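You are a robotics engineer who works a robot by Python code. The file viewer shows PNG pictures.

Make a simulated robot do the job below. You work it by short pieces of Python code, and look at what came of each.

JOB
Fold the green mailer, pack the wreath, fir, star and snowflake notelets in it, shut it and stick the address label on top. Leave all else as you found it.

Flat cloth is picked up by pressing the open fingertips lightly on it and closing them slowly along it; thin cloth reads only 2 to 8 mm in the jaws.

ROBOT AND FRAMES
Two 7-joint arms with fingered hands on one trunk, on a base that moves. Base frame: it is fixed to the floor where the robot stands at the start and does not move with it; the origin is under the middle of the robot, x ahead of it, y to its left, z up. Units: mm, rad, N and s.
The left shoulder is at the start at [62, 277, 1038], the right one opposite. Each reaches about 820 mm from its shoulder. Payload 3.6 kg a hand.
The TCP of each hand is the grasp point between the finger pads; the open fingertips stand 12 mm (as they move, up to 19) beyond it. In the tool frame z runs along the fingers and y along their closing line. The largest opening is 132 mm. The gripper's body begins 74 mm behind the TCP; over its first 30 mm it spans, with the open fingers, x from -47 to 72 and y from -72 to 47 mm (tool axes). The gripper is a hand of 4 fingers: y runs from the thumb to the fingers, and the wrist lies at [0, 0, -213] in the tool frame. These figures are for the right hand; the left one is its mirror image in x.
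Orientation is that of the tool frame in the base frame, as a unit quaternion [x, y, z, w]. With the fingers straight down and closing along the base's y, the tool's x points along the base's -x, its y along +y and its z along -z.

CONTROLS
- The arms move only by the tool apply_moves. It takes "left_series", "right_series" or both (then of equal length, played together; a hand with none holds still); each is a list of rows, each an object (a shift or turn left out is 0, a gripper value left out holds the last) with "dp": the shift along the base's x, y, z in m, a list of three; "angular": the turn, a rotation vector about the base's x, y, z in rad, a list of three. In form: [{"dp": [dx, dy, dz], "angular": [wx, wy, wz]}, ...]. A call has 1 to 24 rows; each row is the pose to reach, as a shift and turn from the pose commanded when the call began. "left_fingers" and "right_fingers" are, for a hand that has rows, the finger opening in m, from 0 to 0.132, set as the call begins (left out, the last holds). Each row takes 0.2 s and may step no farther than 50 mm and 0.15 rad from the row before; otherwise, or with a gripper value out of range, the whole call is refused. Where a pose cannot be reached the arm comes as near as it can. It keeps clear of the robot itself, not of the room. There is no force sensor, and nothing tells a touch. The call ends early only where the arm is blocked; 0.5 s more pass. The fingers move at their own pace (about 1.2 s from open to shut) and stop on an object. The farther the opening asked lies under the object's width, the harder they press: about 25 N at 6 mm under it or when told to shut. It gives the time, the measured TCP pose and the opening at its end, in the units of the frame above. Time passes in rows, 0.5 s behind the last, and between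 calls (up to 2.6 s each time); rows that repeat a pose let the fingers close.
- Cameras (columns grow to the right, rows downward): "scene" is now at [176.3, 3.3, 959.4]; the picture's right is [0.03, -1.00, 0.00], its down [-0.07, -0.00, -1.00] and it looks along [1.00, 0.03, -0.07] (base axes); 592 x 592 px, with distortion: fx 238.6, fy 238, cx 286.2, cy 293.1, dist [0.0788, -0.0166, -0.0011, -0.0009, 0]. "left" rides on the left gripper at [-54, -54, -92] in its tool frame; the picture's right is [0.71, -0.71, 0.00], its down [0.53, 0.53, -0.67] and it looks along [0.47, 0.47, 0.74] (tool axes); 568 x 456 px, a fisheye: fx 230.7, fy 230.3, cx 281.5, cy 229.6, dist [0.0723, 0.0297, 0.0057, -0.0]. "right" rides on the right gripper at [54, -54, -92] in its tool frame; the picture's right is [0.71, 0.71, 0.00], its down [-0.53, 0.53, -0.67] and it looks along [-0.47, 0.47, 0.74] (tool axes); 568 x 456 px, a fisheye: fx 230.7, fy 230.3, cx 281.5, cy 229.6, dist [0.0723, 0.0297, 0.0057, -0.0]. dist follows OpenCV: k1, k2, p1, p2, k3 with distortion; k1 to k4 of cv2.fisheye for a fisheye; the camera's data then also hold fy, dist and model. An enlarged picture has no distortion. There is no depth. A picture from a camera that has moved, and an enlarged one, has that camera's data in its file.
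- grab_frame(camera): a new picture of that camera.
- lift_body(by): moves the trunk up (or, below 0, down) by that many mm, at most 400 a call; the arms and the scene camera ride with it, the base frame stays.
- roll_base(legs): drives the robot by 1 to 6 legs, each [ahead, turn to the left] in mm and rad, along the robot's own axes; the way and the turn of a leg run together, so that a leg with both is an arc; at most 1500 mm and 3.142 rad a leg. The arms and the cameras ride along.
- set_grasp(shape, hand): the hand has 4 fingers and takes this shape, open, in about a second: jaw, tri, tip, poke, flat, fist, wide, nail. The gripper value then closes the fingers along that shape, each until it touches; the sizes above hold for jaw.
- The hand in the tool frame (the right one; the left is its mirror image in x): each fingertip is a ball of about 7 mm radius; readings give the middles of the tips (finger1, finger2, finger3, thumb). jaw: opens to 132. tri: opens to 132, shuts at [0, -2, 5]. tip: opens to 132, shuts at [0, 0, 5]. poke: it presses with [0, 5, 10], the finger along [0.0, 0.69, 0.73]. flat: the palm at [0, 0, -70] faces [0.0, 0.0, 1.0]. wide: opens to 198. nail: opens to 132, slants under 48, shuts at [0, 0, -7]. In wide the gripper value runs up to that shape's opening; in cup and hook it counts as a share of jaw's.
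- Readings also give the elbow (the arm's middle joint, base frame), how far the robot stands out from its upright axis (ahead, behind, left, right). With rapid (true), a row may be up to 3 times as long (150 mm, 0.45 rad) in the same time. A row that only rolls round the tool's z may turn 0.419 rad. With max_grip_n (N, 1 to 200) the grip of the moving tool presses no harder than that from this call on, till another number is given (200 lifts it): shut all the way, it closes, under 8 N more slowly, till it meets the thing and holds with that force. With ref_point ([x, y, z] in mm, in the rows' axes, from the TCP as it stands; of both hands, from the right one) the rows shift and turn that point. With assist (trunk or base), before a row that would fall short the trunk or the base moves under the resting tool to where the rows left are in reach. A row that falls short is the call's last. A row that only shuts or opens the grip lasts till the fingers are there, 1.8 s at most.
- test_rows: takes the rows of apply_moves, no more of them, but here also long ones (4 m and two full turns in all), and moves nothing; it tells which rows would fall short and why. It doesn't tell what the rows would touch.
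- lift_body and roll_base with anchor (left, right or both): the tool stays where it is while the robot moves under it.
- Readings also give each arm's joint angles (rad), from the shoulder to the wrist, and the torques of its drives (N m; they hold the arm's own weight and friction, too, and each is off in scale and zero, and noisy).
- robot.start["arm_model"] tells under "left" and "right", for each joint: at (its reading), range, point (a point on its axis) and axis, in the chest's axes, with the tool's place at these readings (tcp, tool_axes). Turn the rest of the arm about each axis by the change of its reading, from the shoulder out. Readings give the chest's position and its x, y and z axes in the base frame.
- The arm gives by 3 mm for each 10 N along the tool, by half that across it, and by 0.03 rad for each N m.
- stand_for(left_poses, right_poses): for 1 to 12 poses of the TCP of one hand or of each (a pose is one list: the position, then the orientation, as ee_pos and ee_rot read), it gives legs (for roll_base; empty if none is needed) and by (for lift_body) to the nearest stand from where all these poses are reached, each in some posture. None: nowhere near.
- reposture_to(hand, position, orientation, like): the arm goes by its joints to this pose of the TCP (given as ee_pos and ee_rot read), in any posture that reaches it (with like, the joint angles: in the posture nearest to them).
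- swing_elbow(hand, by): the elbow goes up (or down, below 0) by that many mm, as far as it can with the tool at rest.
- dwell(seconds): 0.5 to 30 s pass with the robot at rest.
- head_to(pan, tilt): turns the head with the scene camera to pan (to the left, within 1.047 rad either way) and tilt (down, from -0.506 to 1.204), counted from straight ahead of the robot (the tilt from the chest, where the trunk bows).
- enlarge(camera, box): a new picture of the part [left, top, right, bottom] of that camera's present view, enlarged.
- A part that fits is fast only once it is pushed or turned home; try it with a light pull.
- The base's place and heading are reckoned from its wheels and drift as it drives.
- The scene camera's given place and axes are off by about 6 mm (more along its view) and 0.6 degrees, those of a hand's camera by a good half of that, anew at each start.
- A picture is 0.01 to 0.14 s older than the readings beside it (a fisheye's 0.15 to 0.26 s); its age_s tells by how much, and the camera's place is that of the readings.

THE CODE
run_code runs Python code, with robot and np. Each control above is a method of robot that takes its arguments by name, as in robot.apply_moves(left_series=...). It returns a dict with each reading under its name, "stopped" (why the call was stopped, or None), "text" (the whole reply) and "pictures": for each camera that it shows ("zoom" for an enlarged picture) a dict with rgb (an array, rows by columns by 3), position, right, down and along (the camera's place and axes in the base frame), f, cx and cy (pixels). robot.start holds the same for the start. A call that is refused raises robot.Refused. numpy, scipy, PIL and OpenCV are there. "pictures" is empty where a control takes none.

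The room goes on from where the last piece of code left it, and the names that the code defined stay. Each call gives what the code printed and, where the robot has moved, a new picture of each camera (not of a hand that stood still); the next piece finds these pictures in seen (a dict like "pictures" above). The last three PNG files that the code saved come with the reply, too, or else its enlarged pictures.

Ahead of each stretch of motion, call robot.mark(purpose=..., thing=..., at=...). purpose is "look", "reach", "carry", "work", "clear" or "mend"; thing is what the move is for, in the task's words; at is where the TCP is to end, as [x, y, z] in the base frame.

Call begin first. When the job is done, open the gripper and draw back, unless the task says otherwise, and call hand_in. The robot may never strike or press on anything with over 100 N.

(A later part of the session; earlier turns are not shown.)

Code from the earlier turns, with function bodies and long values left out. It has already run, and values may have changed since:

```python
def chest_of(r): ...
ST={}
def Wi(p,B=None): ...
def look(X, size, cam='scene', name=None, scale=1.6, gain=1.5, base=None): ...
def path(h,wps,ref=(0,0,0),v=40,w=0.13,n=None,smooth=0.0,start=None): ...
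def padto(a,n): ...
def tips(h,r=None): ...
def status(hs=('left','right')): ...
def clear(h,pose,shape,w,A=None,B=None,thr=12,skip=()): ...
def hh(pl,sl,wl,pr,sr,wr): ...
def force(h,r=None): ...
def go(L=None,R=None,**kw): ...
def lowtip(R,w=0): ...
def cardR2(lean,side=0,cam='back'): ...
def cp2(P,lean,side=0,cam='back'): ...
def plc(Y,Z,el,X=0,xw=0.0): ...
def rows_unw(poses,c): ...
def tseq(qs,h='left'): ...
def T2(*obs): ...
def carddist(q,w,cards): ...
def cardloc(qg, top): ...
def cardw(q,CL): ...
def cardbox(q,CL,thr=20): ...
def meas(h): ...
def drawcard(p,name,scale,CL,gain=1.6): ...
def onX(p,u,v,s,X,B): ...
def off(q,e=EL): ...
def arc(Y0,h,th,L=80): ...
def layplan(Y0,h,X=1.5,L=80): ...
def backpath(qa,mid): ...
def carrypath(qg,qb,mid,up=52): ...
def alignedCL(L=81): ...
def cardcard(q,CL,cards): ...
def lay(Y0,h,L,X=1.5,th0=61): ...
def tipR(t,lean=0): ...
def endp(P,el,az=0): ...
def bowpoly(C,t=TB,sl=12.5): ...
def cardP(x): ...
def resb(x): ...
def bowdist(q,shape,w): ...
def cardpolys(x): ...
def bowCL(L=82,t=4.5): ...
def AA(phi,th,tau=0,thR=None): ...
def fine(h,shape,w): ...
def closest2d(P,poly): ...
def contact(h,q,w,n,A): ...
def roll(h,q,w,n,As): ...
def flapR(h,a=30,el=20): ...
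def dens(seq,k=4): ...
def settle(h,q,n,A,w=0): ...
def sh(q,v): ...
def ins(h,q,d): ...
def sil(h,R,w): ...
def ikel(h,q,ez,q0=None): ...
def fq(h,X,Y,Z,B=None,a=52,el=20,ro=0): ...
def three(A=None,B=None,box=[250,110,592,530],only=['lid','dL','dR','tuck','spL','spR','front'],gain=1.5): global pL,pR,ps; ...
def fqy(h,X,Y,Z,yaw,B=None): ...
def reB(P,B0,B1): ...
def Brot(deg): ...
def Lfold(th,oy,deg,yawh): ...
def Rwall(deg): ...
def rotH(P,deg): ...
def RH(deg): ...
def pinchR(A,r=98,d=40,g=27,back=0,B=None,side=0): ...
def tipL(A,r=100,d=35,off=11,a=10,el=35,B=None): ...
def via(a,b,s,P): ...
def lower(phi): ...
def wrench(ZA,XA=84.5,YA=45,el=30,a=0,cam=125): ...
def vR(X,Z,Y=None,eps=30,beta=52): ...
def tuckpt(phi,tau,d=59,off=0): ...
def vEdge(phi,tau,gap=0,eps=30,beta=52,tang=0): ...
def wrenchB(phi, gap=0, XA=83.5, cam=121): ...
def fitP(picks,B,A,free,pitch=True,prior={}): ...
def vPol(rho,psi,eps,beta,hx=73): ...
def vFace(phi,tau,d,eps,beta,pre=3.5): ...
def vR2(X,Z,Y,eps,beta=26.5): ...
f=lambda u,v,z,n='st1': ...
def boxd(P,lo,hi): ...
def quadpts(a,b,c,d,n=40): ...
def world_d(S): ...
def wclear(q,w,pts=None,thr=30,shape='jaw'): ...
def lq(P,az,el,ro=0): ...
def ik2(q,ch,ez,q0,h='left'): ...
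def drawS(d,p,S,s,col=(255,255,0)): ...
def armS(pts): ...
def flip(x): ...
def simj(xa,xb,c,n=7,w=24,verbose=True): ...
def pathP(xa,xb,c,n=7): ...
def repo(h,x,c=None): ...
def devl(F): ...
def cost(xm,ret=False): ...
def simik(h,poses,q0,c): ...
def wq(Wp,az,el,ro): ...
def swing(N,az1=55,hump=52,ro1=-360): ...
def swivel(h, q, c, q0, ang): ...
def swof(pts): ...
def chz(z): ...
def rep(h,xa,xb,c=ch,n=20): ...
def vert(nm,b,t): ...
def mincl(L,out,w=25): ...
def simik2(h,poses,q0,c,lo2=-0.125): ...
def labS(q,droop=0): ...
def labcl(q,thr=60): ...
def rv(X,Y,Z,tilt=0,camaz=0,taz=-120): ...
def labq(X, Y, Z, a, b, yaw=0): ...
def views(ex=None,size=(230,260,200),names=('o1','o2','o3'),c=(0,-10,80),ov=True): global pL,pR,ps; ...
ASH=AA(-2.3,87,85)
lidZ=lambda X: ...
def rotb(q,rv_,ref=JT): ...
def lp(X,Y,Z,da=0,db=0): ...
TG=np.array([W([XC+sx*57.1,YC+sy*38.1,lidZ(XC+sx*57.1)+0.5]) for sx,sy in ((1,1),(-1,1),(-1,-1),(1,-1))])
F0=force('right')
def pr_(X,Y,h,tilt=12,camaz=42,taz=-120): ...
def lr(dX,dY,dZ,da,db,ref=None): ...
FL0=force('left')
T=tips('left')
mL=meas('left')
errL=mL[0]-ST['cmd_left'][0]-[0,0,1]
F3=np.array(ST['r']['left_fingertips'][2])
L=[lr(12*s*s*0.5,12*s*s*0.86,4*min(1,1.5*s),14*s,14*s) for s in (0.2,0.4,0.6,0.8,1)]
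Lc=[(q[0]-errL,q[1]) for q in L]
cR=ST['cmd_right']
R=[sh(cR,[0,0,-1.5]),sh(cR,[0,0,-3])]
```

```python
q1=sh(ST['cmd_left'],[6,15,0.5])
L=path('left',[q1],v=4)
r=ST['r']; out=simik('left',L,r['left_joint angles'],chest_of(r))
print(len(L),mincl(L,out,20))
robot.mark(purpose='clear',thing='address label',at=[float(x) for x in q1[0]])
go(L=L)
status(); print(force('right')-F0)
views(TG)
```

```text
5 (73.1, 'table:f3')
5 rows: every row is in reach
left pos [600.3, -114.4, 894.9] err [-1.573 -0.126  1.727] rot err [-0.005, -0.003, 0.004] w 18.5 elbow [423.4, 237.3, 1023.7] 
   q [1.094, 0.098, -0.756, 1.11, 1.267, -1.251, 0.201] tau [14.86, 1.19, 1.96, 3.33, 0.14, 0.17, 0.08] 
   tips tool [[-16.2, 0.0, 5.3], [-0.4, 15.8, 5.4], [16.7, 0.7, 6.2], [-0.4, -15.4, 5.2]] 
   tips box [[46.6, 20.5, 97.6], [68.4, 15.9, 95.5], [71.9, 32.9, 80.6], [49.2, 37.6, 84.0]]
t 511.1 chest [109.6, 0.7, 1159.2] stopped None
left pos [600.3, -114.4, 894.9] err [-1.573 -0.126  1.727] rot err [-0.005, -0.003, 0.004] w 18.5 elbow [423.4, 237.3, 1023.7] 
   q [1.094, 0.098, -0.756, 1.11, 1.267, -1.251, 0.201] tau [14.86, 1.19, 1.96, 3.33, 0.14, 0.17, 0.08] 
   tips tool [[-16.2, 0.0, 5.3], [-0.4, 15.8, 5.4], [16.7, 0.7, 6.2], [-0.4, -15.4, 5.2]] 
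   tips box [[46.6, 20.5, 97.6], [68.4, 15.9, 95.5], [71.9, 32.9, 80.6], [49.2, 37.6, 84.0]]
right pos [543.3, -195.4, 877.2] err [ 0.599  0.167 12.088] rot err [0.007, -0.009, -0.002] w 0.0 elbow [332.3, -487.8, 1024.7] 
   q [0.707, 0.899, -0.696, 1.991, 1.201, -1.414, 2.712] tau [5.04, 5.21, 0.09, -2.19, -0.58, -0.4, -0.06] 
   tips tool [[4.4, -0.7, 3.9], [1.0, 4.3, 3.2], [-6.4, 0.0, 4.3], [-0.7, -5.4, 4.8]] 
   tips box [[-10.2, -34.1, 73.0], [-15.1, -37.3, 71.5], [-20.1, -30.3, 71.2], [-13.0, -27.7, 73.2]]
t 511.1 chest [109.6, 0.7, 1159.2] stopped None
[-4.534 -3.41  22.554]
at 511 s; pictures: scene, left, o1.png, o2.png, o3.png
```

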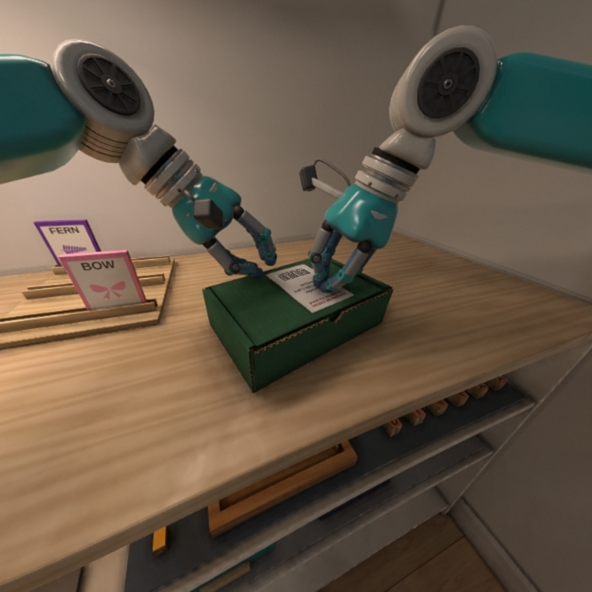

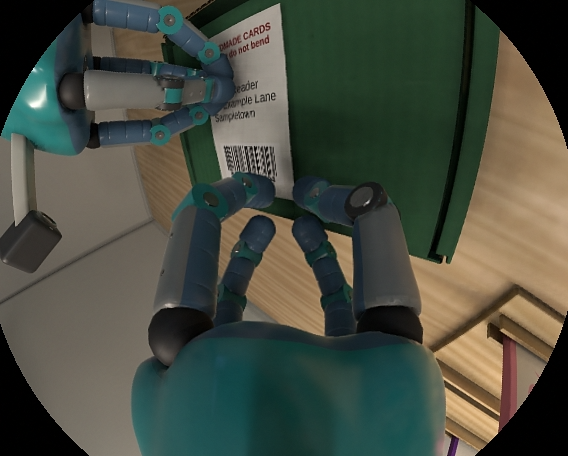

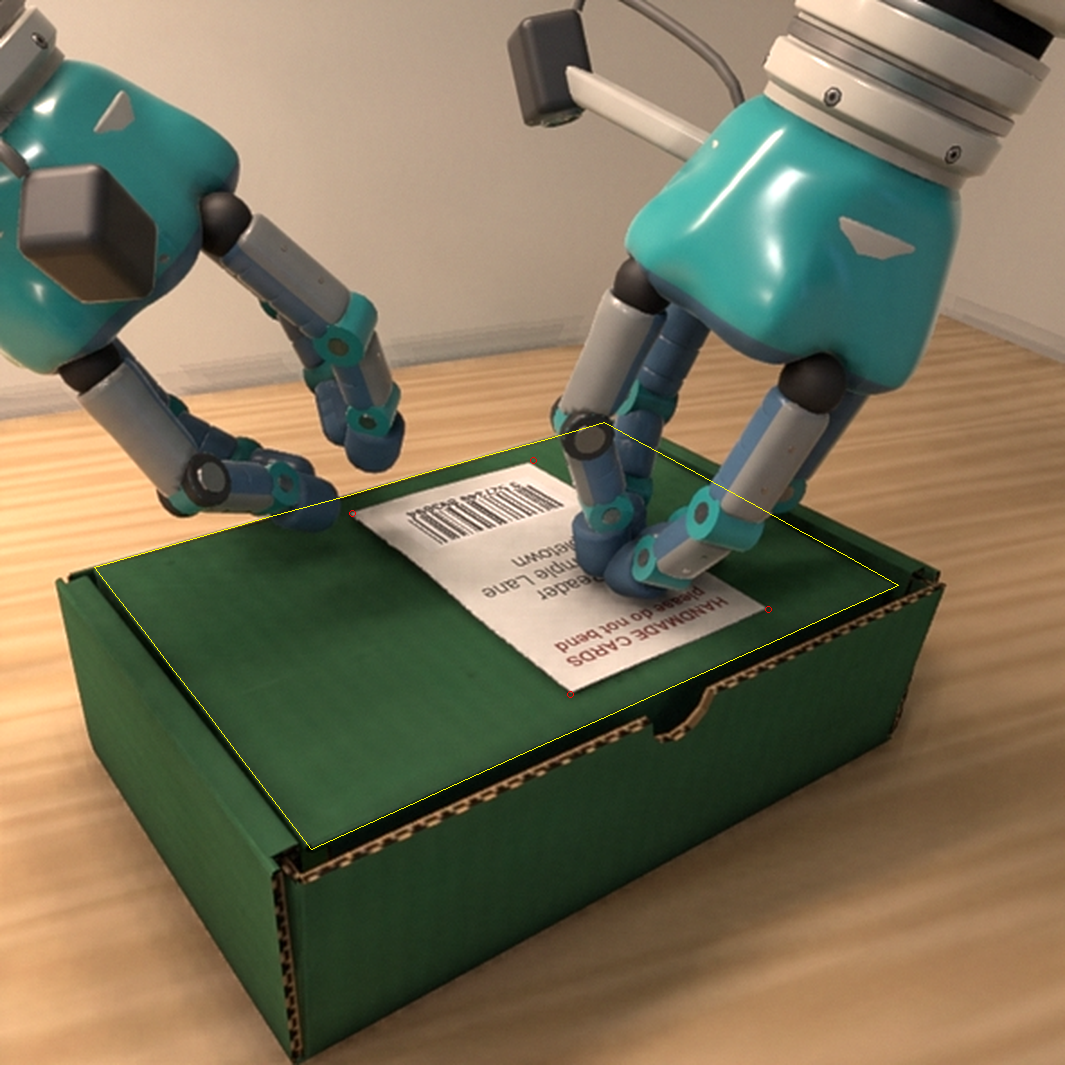

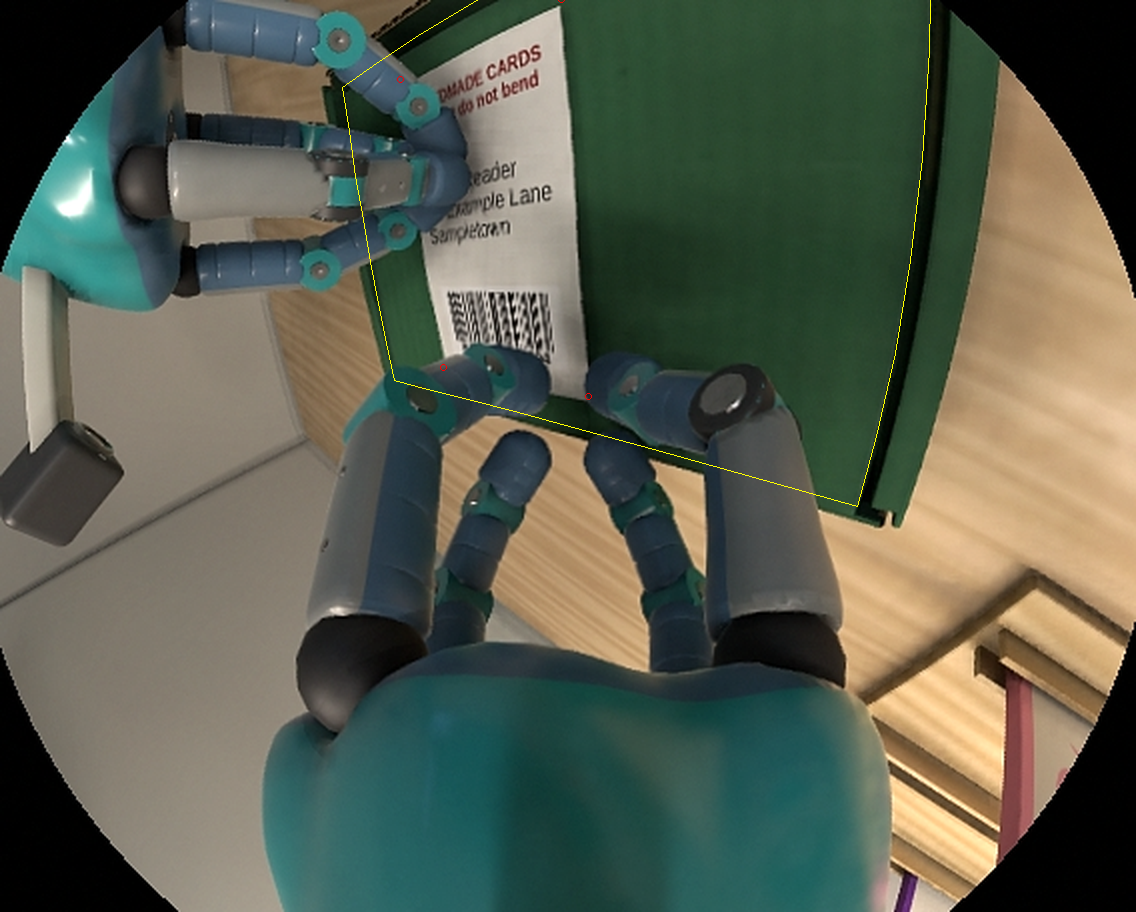

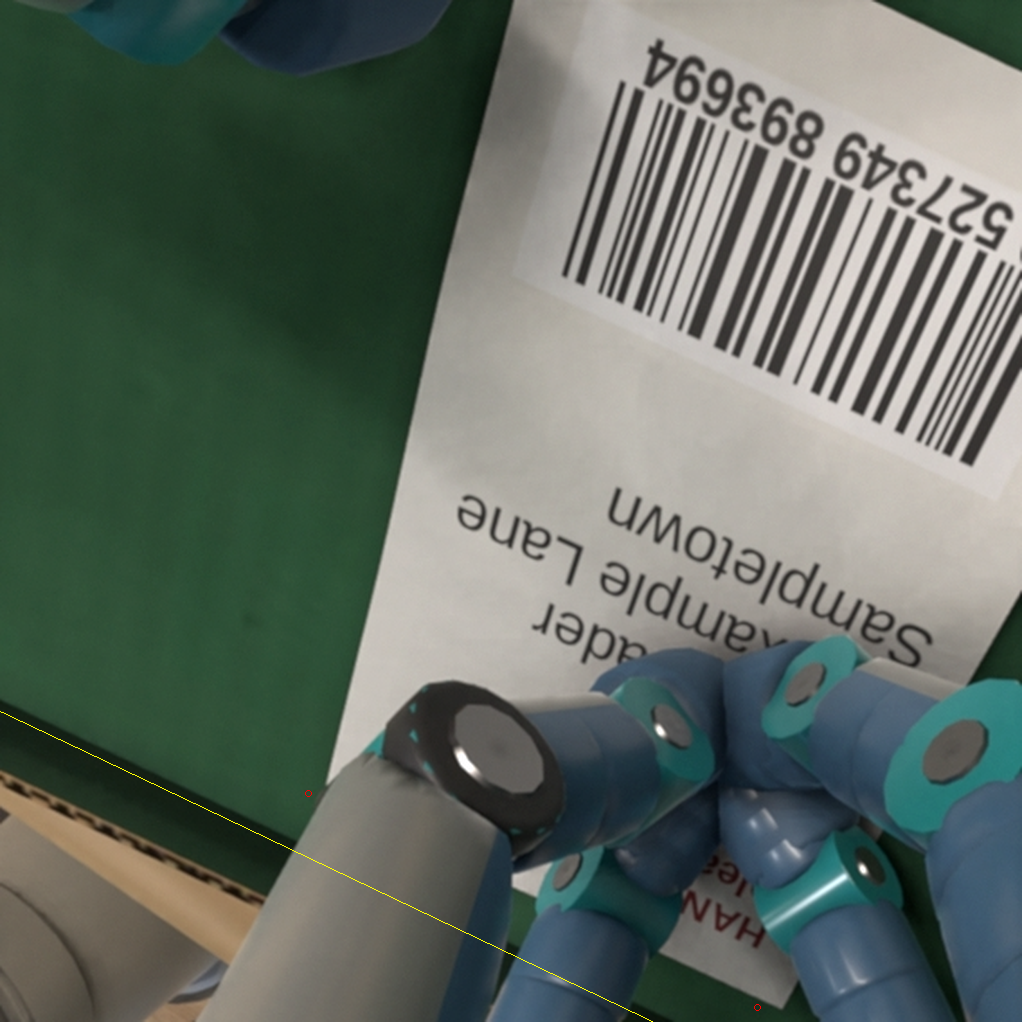

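```python
r=ST['r']; c=chest_of(r)
qL=ST['cmd_left']
La=sh(qL,[-8,35,55]); Lb=(np.array([520,45,1020.]),qL[1]); Lc=(np.array([470,130,1040.]),qL[1])
L1=path('left',[La,Lb],v=22,smooth=0.6)
L2=path('left',[Lc],v=22,start=Lb)
out=simik('left',L1+L2,r['left_joint angles'],c)
print(len(L1),len(L2),mincl(L1,out[:len(L1)],20),mincl(L2,out[len(L1):],90))
for o in out[::3]+[out[-1]]: print(o[0].round(2),o[1][3].round(0))
am=robot.start['arm_model']; print([j['range'] for j in am['left']['joints']] if 'joints' in am['left'] else am['left'].keys())
PTS=[(-38,-19),(-10,6),(-10,-19),(-10,-44),(19,-44),(19,-19),(19,6),(47,6),(47,-19),(47,-44)]
kw=dict(tilt=12,camaz=42,taz=-120)
RR=[pr_(X,Y,5,**kw) for X,Y in PTS]
o2=simik('right',[pr_(-14,-33,18,**kw)]+RR,r['right_joint angles'],c)
for o in o2: print(o[0].round(2),o[1][3].round(0))
print([round(hh(Lb,'jaw',20,q,'jaw',0)[0],0) if isinstance(hh(Lb,'jaw',20,q,'jaw',0),tuple) else hh(Lb,'jaw',20,q,'jaw',0) for q in RR])
```

```text
11 5 (66.0, 'card:arm') (66.3, 'card:arm')
[ 1.1   0.13 -0.75  1.17  1.27 -1.29  0.23] [ 423.  247. 1028.]
[ 1.08  0.25 -0.7   1.41  1.31 -1.39  0.36] [ 427.  285. 1031.]
[ 1.02  0.38 -0.65  1.65  1.36 -1.47  0.45] [ 420.  332. 1027.]
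[ 0.97  0.51 -0.56  1.84  1.44 -1.55  0.52] [ 410.  374. 1029.]
[ 0.9   0.63 -0.46  2.    1.54 -1.6   0.56] [ 390.  416. 1029.]
[ 0.8   0.76 -0.34  2.14  1.65 -1.64  0.56] [ 362.  459. 1029.]
[ 0.8   0.76 -0.34  2.14  1.65 -1.64  0.56] [ 362.  459. 1029.]
dict_keys(['at', 'range', 'point', 'axis', 'slides', 'tcp', 'tool_axes'])
[ 0.86  0.86 -0.8   1.91  1.27 -1.56  2.43] [ 365. -470. 1050.]
[ 0.81  0.87 -0.82  2.    1.23 -1.55  2.5 ] [ 355. -474. 1039.]
[ 0.89  0.77 -0.86  1.9   1.21 -1.56  2.51] [ 378. -444. 1037.]
[ 0.86  0.82 -0.83  1.89  1.24 -1.55  2.45] [ 369. -459. 1041.]
[ 0.84  0.87 -0.81  1.87  1.26 -1.53  2.38] [ 360. -473. 1046.]
[ 0.9   0.82 -0.82  1.75  1.26 -1.53  2.33] [ 376. -456. 1049.]
[ 0.92  0.77 -0.84  1.76  1.24 -1.54  2.39] [ 384. -442. 1045.]
[ 0.94  0.72 -0.86  1.77  1.22 -1.55  2.45] [ 391. -428. 1041.]
[ 0.99  0.67 -0.87  1.64  1.22 -1.54  2.38] [ 403. -410. 1047.]
[ 0.97  0.72 -0.85  1.63  1.24 -1.54  2.33] [ 397. -425. 1050.]
[ 0.95  0.76 -0.83  1.62  1.27 -1.53  2.27] [ 391. -438. 1053.]
[151.0, 126.0, 150.0, 175.0, 178.0, 154.0, 130.0, 139.0, 162.0, 185.0]
at 511 s; pictures: none, as the robot has not moved
```

```python
print(np.round(am['left']['range'],2).tolist(), np.round(am['right']['range'],2).tolist())
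def dab(X,Y,prev,hh_=18,hp=0.5,hold=3):
    # up from prev, over, down, hold
    X0,Y0=prev
    rows=[pr_(X0+0.15*(X-X0)*0,Y0,hh_-3,**kw), pr_((X0+X)/2,(Y0+Y)/2,hh_+2,**kw), pr_(X,Y,hh_-3,**kw), pr_(X,Y,7,**kw)]+[pr_(X,Y,hp,**kw)]*hold
    return rows
R=[pr_(-13.5,-33.5,8,tilt=21,camaz=24,taz=-130),pr_(-15,-32.5,18,tilt=19,camaz=28,taz=-128),pr_(-24,-27,20,tilt=16,camaz=33,taz=-124),pr_(-33,-21,19,tilt=14,camaz=38,taz=-122),pr_(-38,-19,15,**kw),pr_(-38,-19,7,**kw)]+[pr_(-38,-19,0.5,**kw)]*3
R+=dab(-10,6,(-38,-19))+dab(-10,-19,(-10,6))
Lb=(np.array([535,10,1005.]),qL[1])
L=path('left',[La,Lb],v=20,smooth=0.6)
out=simik('left',L,r['left_joint angles'],c); print(len(L),len(R),out[-1][0].round(2),mincl(L,out,20))
print(min(hh(a,'jaw',20,b,'jaw',0)[0] if isinstance(hh(a,'jaw',20,b,'jaw',0),tuple) else hh(a,'jaw',20,b,'jaw',0) for a,b in zip(padto(L,len(R)),R)))
robot.mark(purpose='work',thing='address label',at=[float(x) for x in R[-1][0]])
go(L=L,R=R)
print(force('right')-F0)
views(TG)
```

```text
[[-1.15, 2.97], [-0.4, 2.57], [-2.57, 2.57], [0.03, 2.51], [-2.86, 2.86], [-2.01, 2.01], [-3.0, 3.0]] [[-1.15, 2.97], [-0.4, 2.57], [-2.57, 2.57], [0.03, 2.51], [-2.86, 2.86], [-2.01, 2.01], [-3.0, 3.0]]
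10 23 [ 0.99  0.46 -0.59  1.78  1.41 -1.53  0.51] (66.6, 'card:arm')
40.2
23 rows: every row is in reach
left pos [532.6, 9.9, 1007.6] err [-2.4 -0.1  2.6] rot err [-0.005, -0.003, 0.004] w 18.5 elbow [413.4, 359.9, 1031.3] 
   q [0.995, 0.476, -0.599, 1.799, 1.422, -1.515, 0.524] tau [13.67, 2.89, 3.1, 1.8, 0.17, 0.24, 0.06] 
   tips tool [[-16.2, 0.0, 5.3], [-0.4, 15.8, 5.4], [16.7, 0.7, 6.2], [-0.4, -15.4, 5.2]] 
   tips box [[12.0, 157.7, 210.3], [33.7, 153.2, 208.2], [37.3, 170.1, 193.3], [14.5, 174.8, 196.7]]
right pos [543.0, -180.2, 876.4] err [ 0.017 -0.162  6.423] rot err [0.007, 0.0, -0.005] w 0.0 elbow [372.3, -459.3, 1041.8] 
   q [0.867, 0.826, -0.824, 1.899, 1.244, -1.55, 2.456] tau [9.41, 5.1, 3.36, -1.54, -0.79, 0.3, -0.11] 
   tips tool [[4.4, -0.7, 3.9], [1.0, 4.3, 3.2], [-6.4, 0.0, 4.3], [-0.7, -5.4, 4.8]] 
   tips box [[-7.0, -18.2, 71.8], [-10.7, -23.0, 71.2], [-17.7, -18.0, 70.3], [-11.7, -13.0, 71.4]]
t 516.6 chest [110.0, 0.5, 1159.5] stopped None
[-4.384 -1.379 14.505]
at 517 s; pictures: scene, right, left, o1.png, o2.png, o3.png
```

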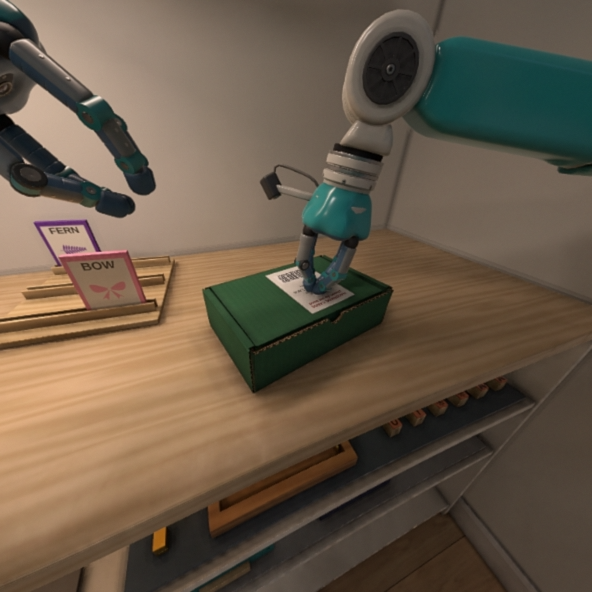

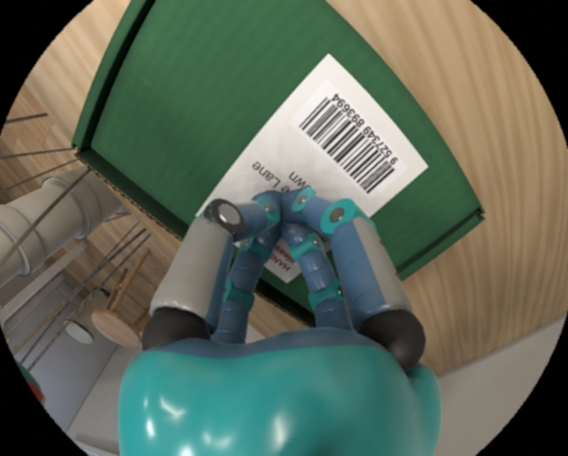

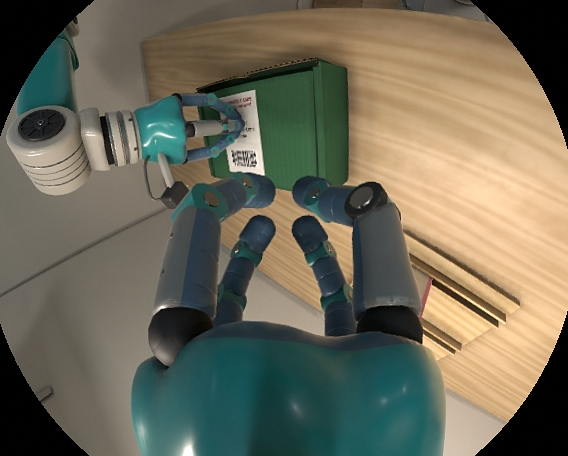

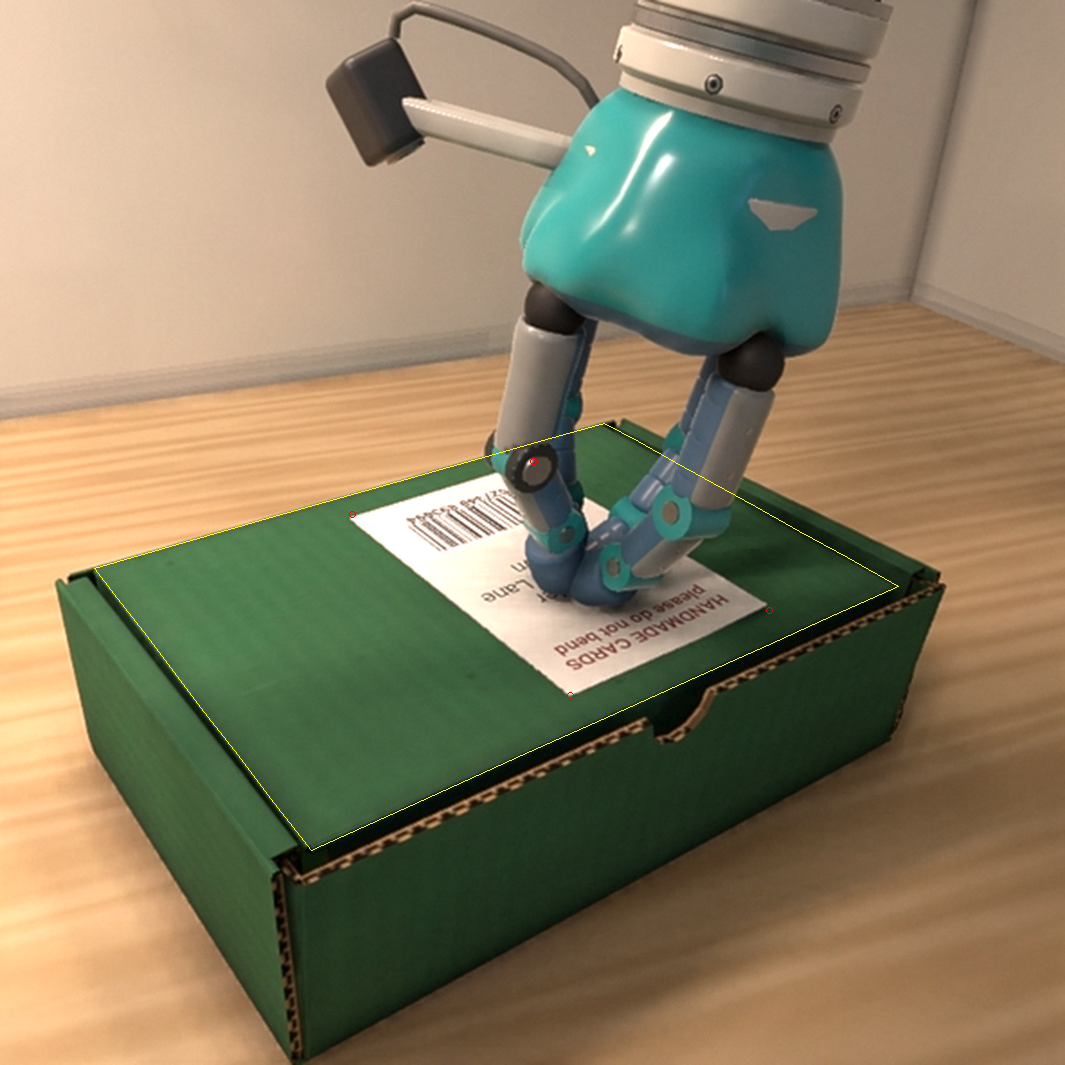

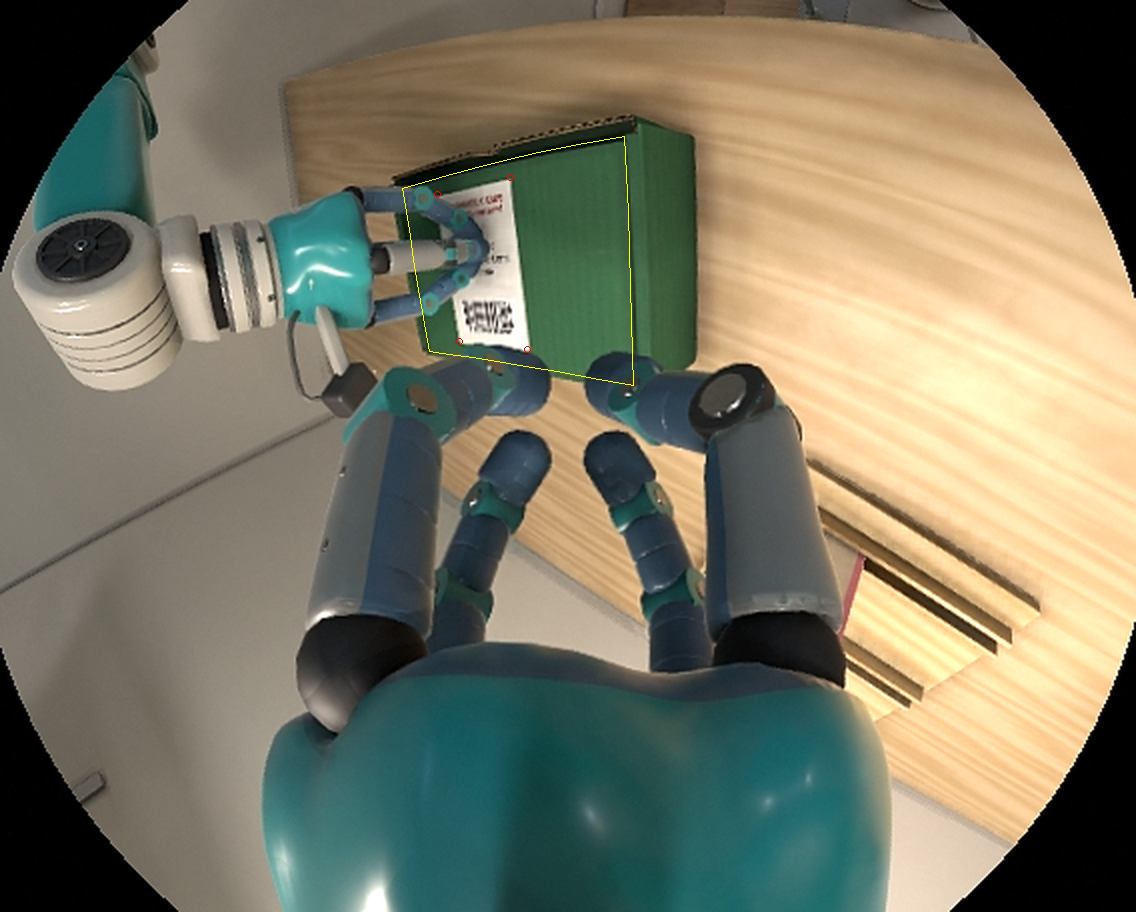

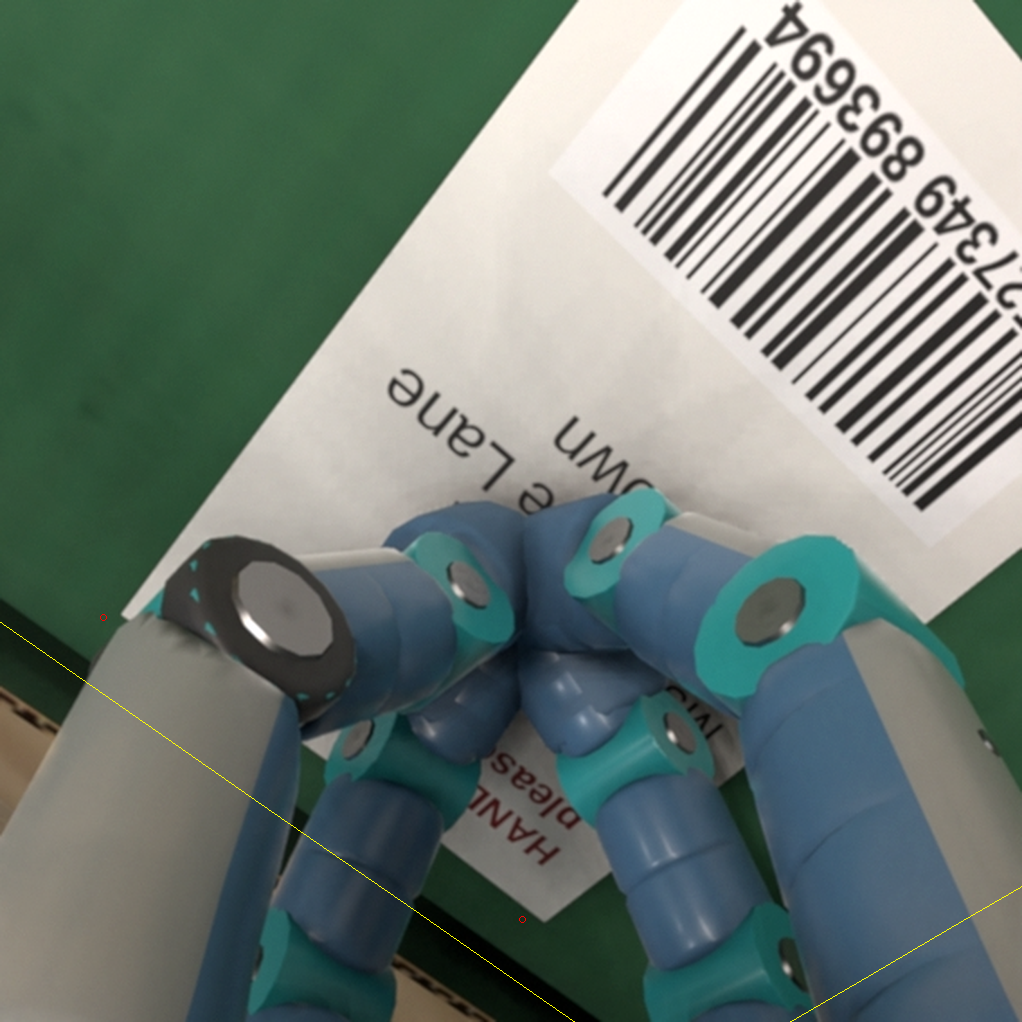

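```python
R=dab(-6,-44,(-10,-19))+dab(23,-44,(-6,-44))+dab(23,-19,(23,-44))
Lc=(np.array([495,75,1035.]),qL[1])
L=path('left',[Lc],v=14)
r=ST['r']; out=simik('left',L,r['left_joint angles'],chest_of(r)); print(len(L),len(R),out[-1][0].round(2),mincl(L,out,100))
robot.mark(purpose='work',thing='address label',at=[float(x) for x in R[-1][0]])
go(L=L,R=R,lf=100)
print(force('right')-F0)
views(TG)
```

```text
6 21 [ 0.92  0.64 -0.47  2.02  1.55 -1.59  0.59] (65.9, 'card:arm')
21 rows: every row is in reach
left pos [492.6, 76.8, 1036.8] err [-2.4  1.8  1.8] rot err [-0.006, -0.001, 0.003] w 97.5 elbow [391.7, 418.0, 1035.1] 
   q [0.913, 0.649, -0.463, 2.035, 1.562, -1.59, 0.597] tau [12.75, 3.56, 2.75, 0.83, 0.12, 0.29, 0.03] 
   tips tool [[-56.1, 0.5, 6.1], [-0.4, 55.9, 5.7], [56.4, 0.1, 5.0], [0.0, -55.7, 6.7]] 
   tips box [[-40.4, 215.3, 259.3], [36.4, 200.0, 252.1], [45.2, 262.2, 203.2], [-32.6, 276.7, 209.5]]
right pos [575.2, -171.2, 877.6] err [0.252 0.638 6.287] rot err [0.009, -0.002, -0.003] w 0.0 elbow [384.1, -441.9, 1041.7] 
   q [0.916, 0.761, -0.822, 1.758, 1.241, -1.553, 2.386] tau [10.45, 4.8, 3.15, -1.1, -0.61, 0.15, -0.08] 
   tips tool [[4.4, -0.7, 3.9], [1.0, 4.3, 3.2], [-6.4, 0.0, 4.3], [-0.7, -5.4, 4.8]] 
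   tips box [[26.4, -17.4, 73.1], [22.7, -22.2, 72.4], [15.7, -17.3, 71.5], [21.7, -12.3, 72.6]]
t 520.8 chest [110.1, 0.6, 1159.6] stopped None
[-3.086 -0.778 13.321]
at 521 s; pictures: scene, right, left, o1.png, o2.png, o3.png
```

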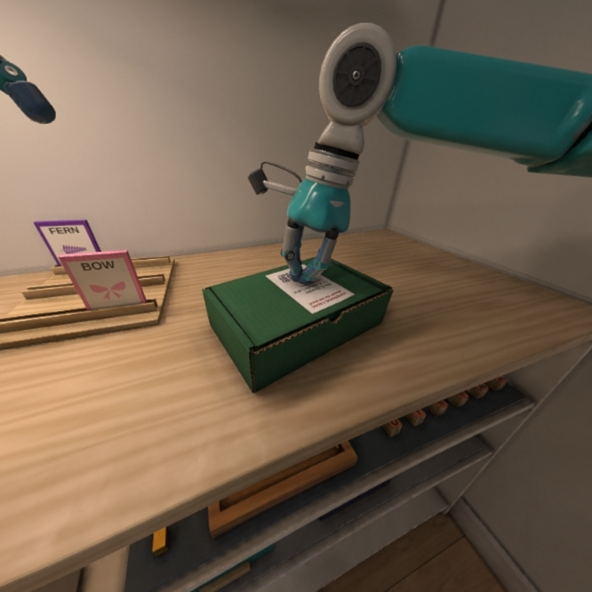

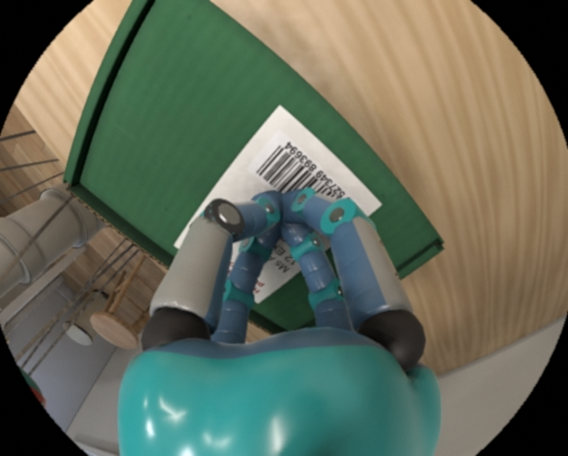

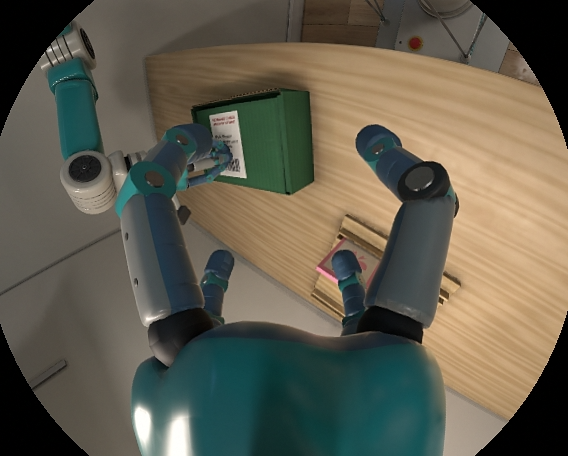

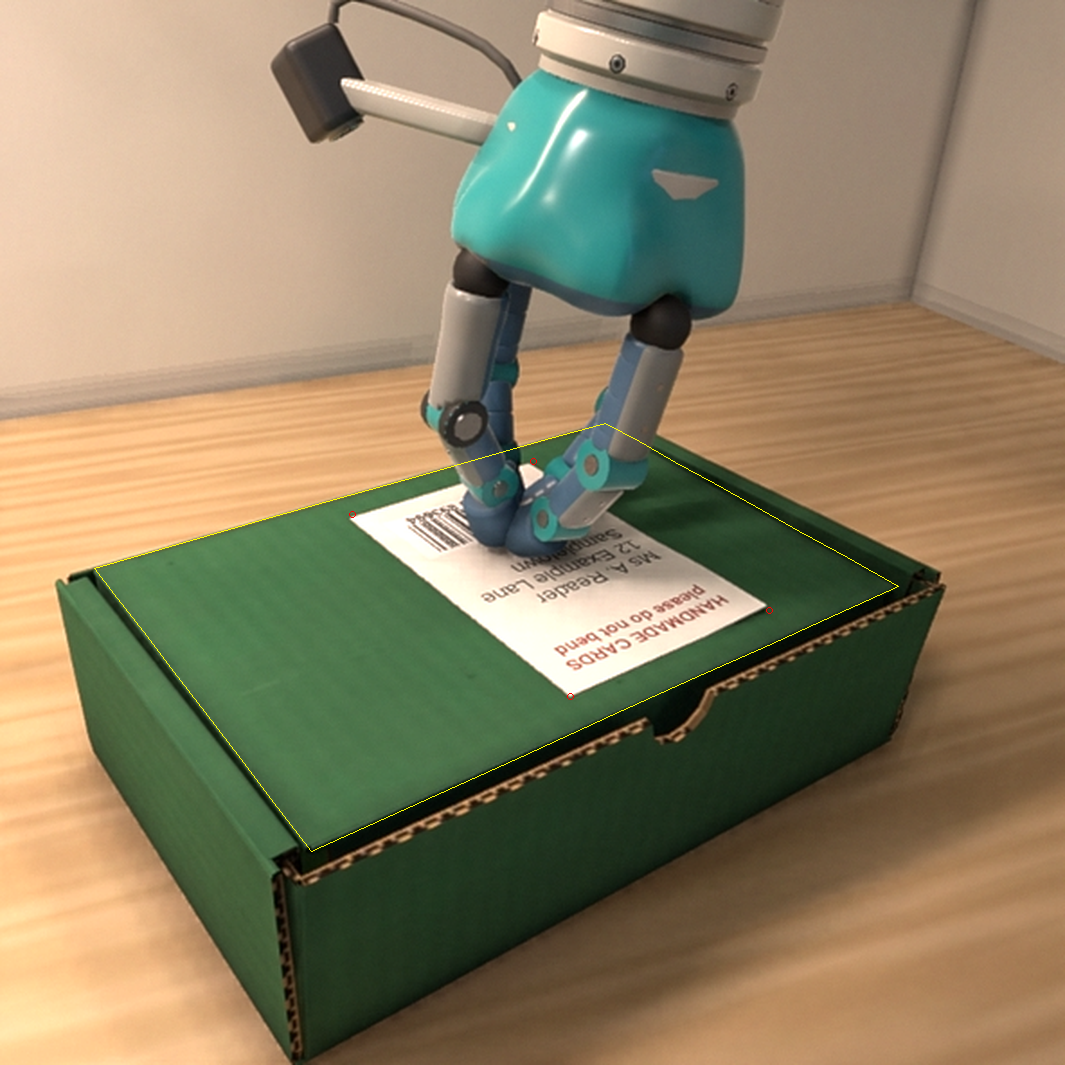

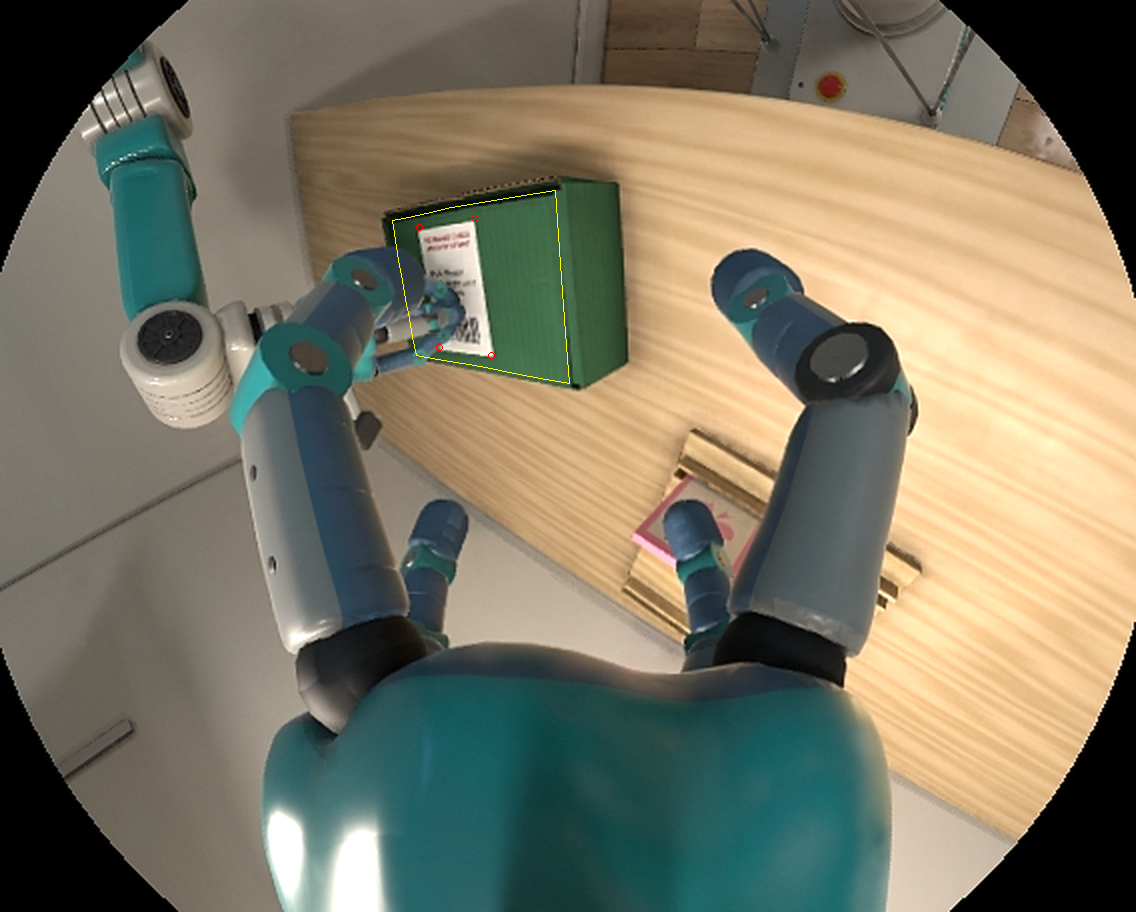

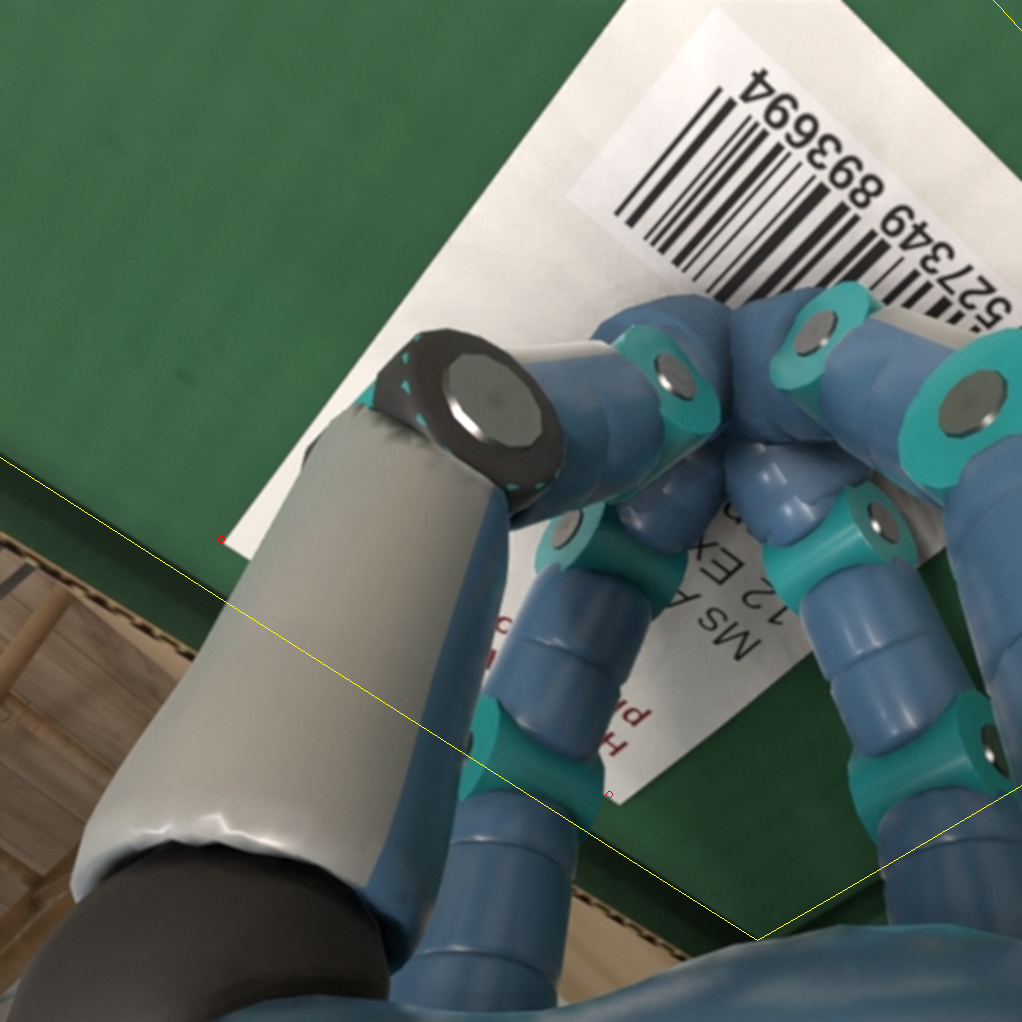

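```python
R=dab(24,5,(23,-19))+dab(53,5,(24,5))
R2=dab(53,-20,(53,5))+dab(53,-45,(53,-20))
robot.mark(purpose='work',thing='address label',at=[float(x) for x in R2[-1][0]])
ok=go(R=R,quiet=True)
print(force('right')-F0, Wi(tips('right')).round(1).tolist())
if ok: go(R=R2)
print(force('right')-F0)
views(TG)
```

```text
14 rows: every row is in reach
[-2.98  -2.942 15.118] [[55.2, 4.6, 74.5], [51.5, -0.2, 74.0], [44.5, 4.7, 73.0], [50.5, 9.7, 74.1]]
14 rows: every row is in reach
right pos [611.0, -189.7, 880.5] err [ 0.532 -0.131  7.972] rot err [0.006, -0.004, -0.005] w 0.0 elbow [393.7, -438.2, 1054.8] 
   q [0.956, 0.75, -0.812, 1.602, 1.262, -1.541, 2.26] tau [11.47, 4.56, 3.26, -0.87, -0.24, 0.21, -0.06] 
   tips tool [[4.4, -0.7, 3.9], [1.0, 4.3, 3.2], [-6.4, 0.0, 4.3], [-0.7, -5.4, 4.8]] 
   tips box [[56.5, -44.3, 76.0], [52.8, -49.1, 75.4], [45.8, -44.1, 74.4], [51.8, -39.1, 75.5]]
t 526.7 chest [110.9, 1.1, 1158.5] stopped None
[-1.851 -1.148 12.02 ]
at 527 s; pictures: scene, right, o1.png, o2.png, o3.png
```

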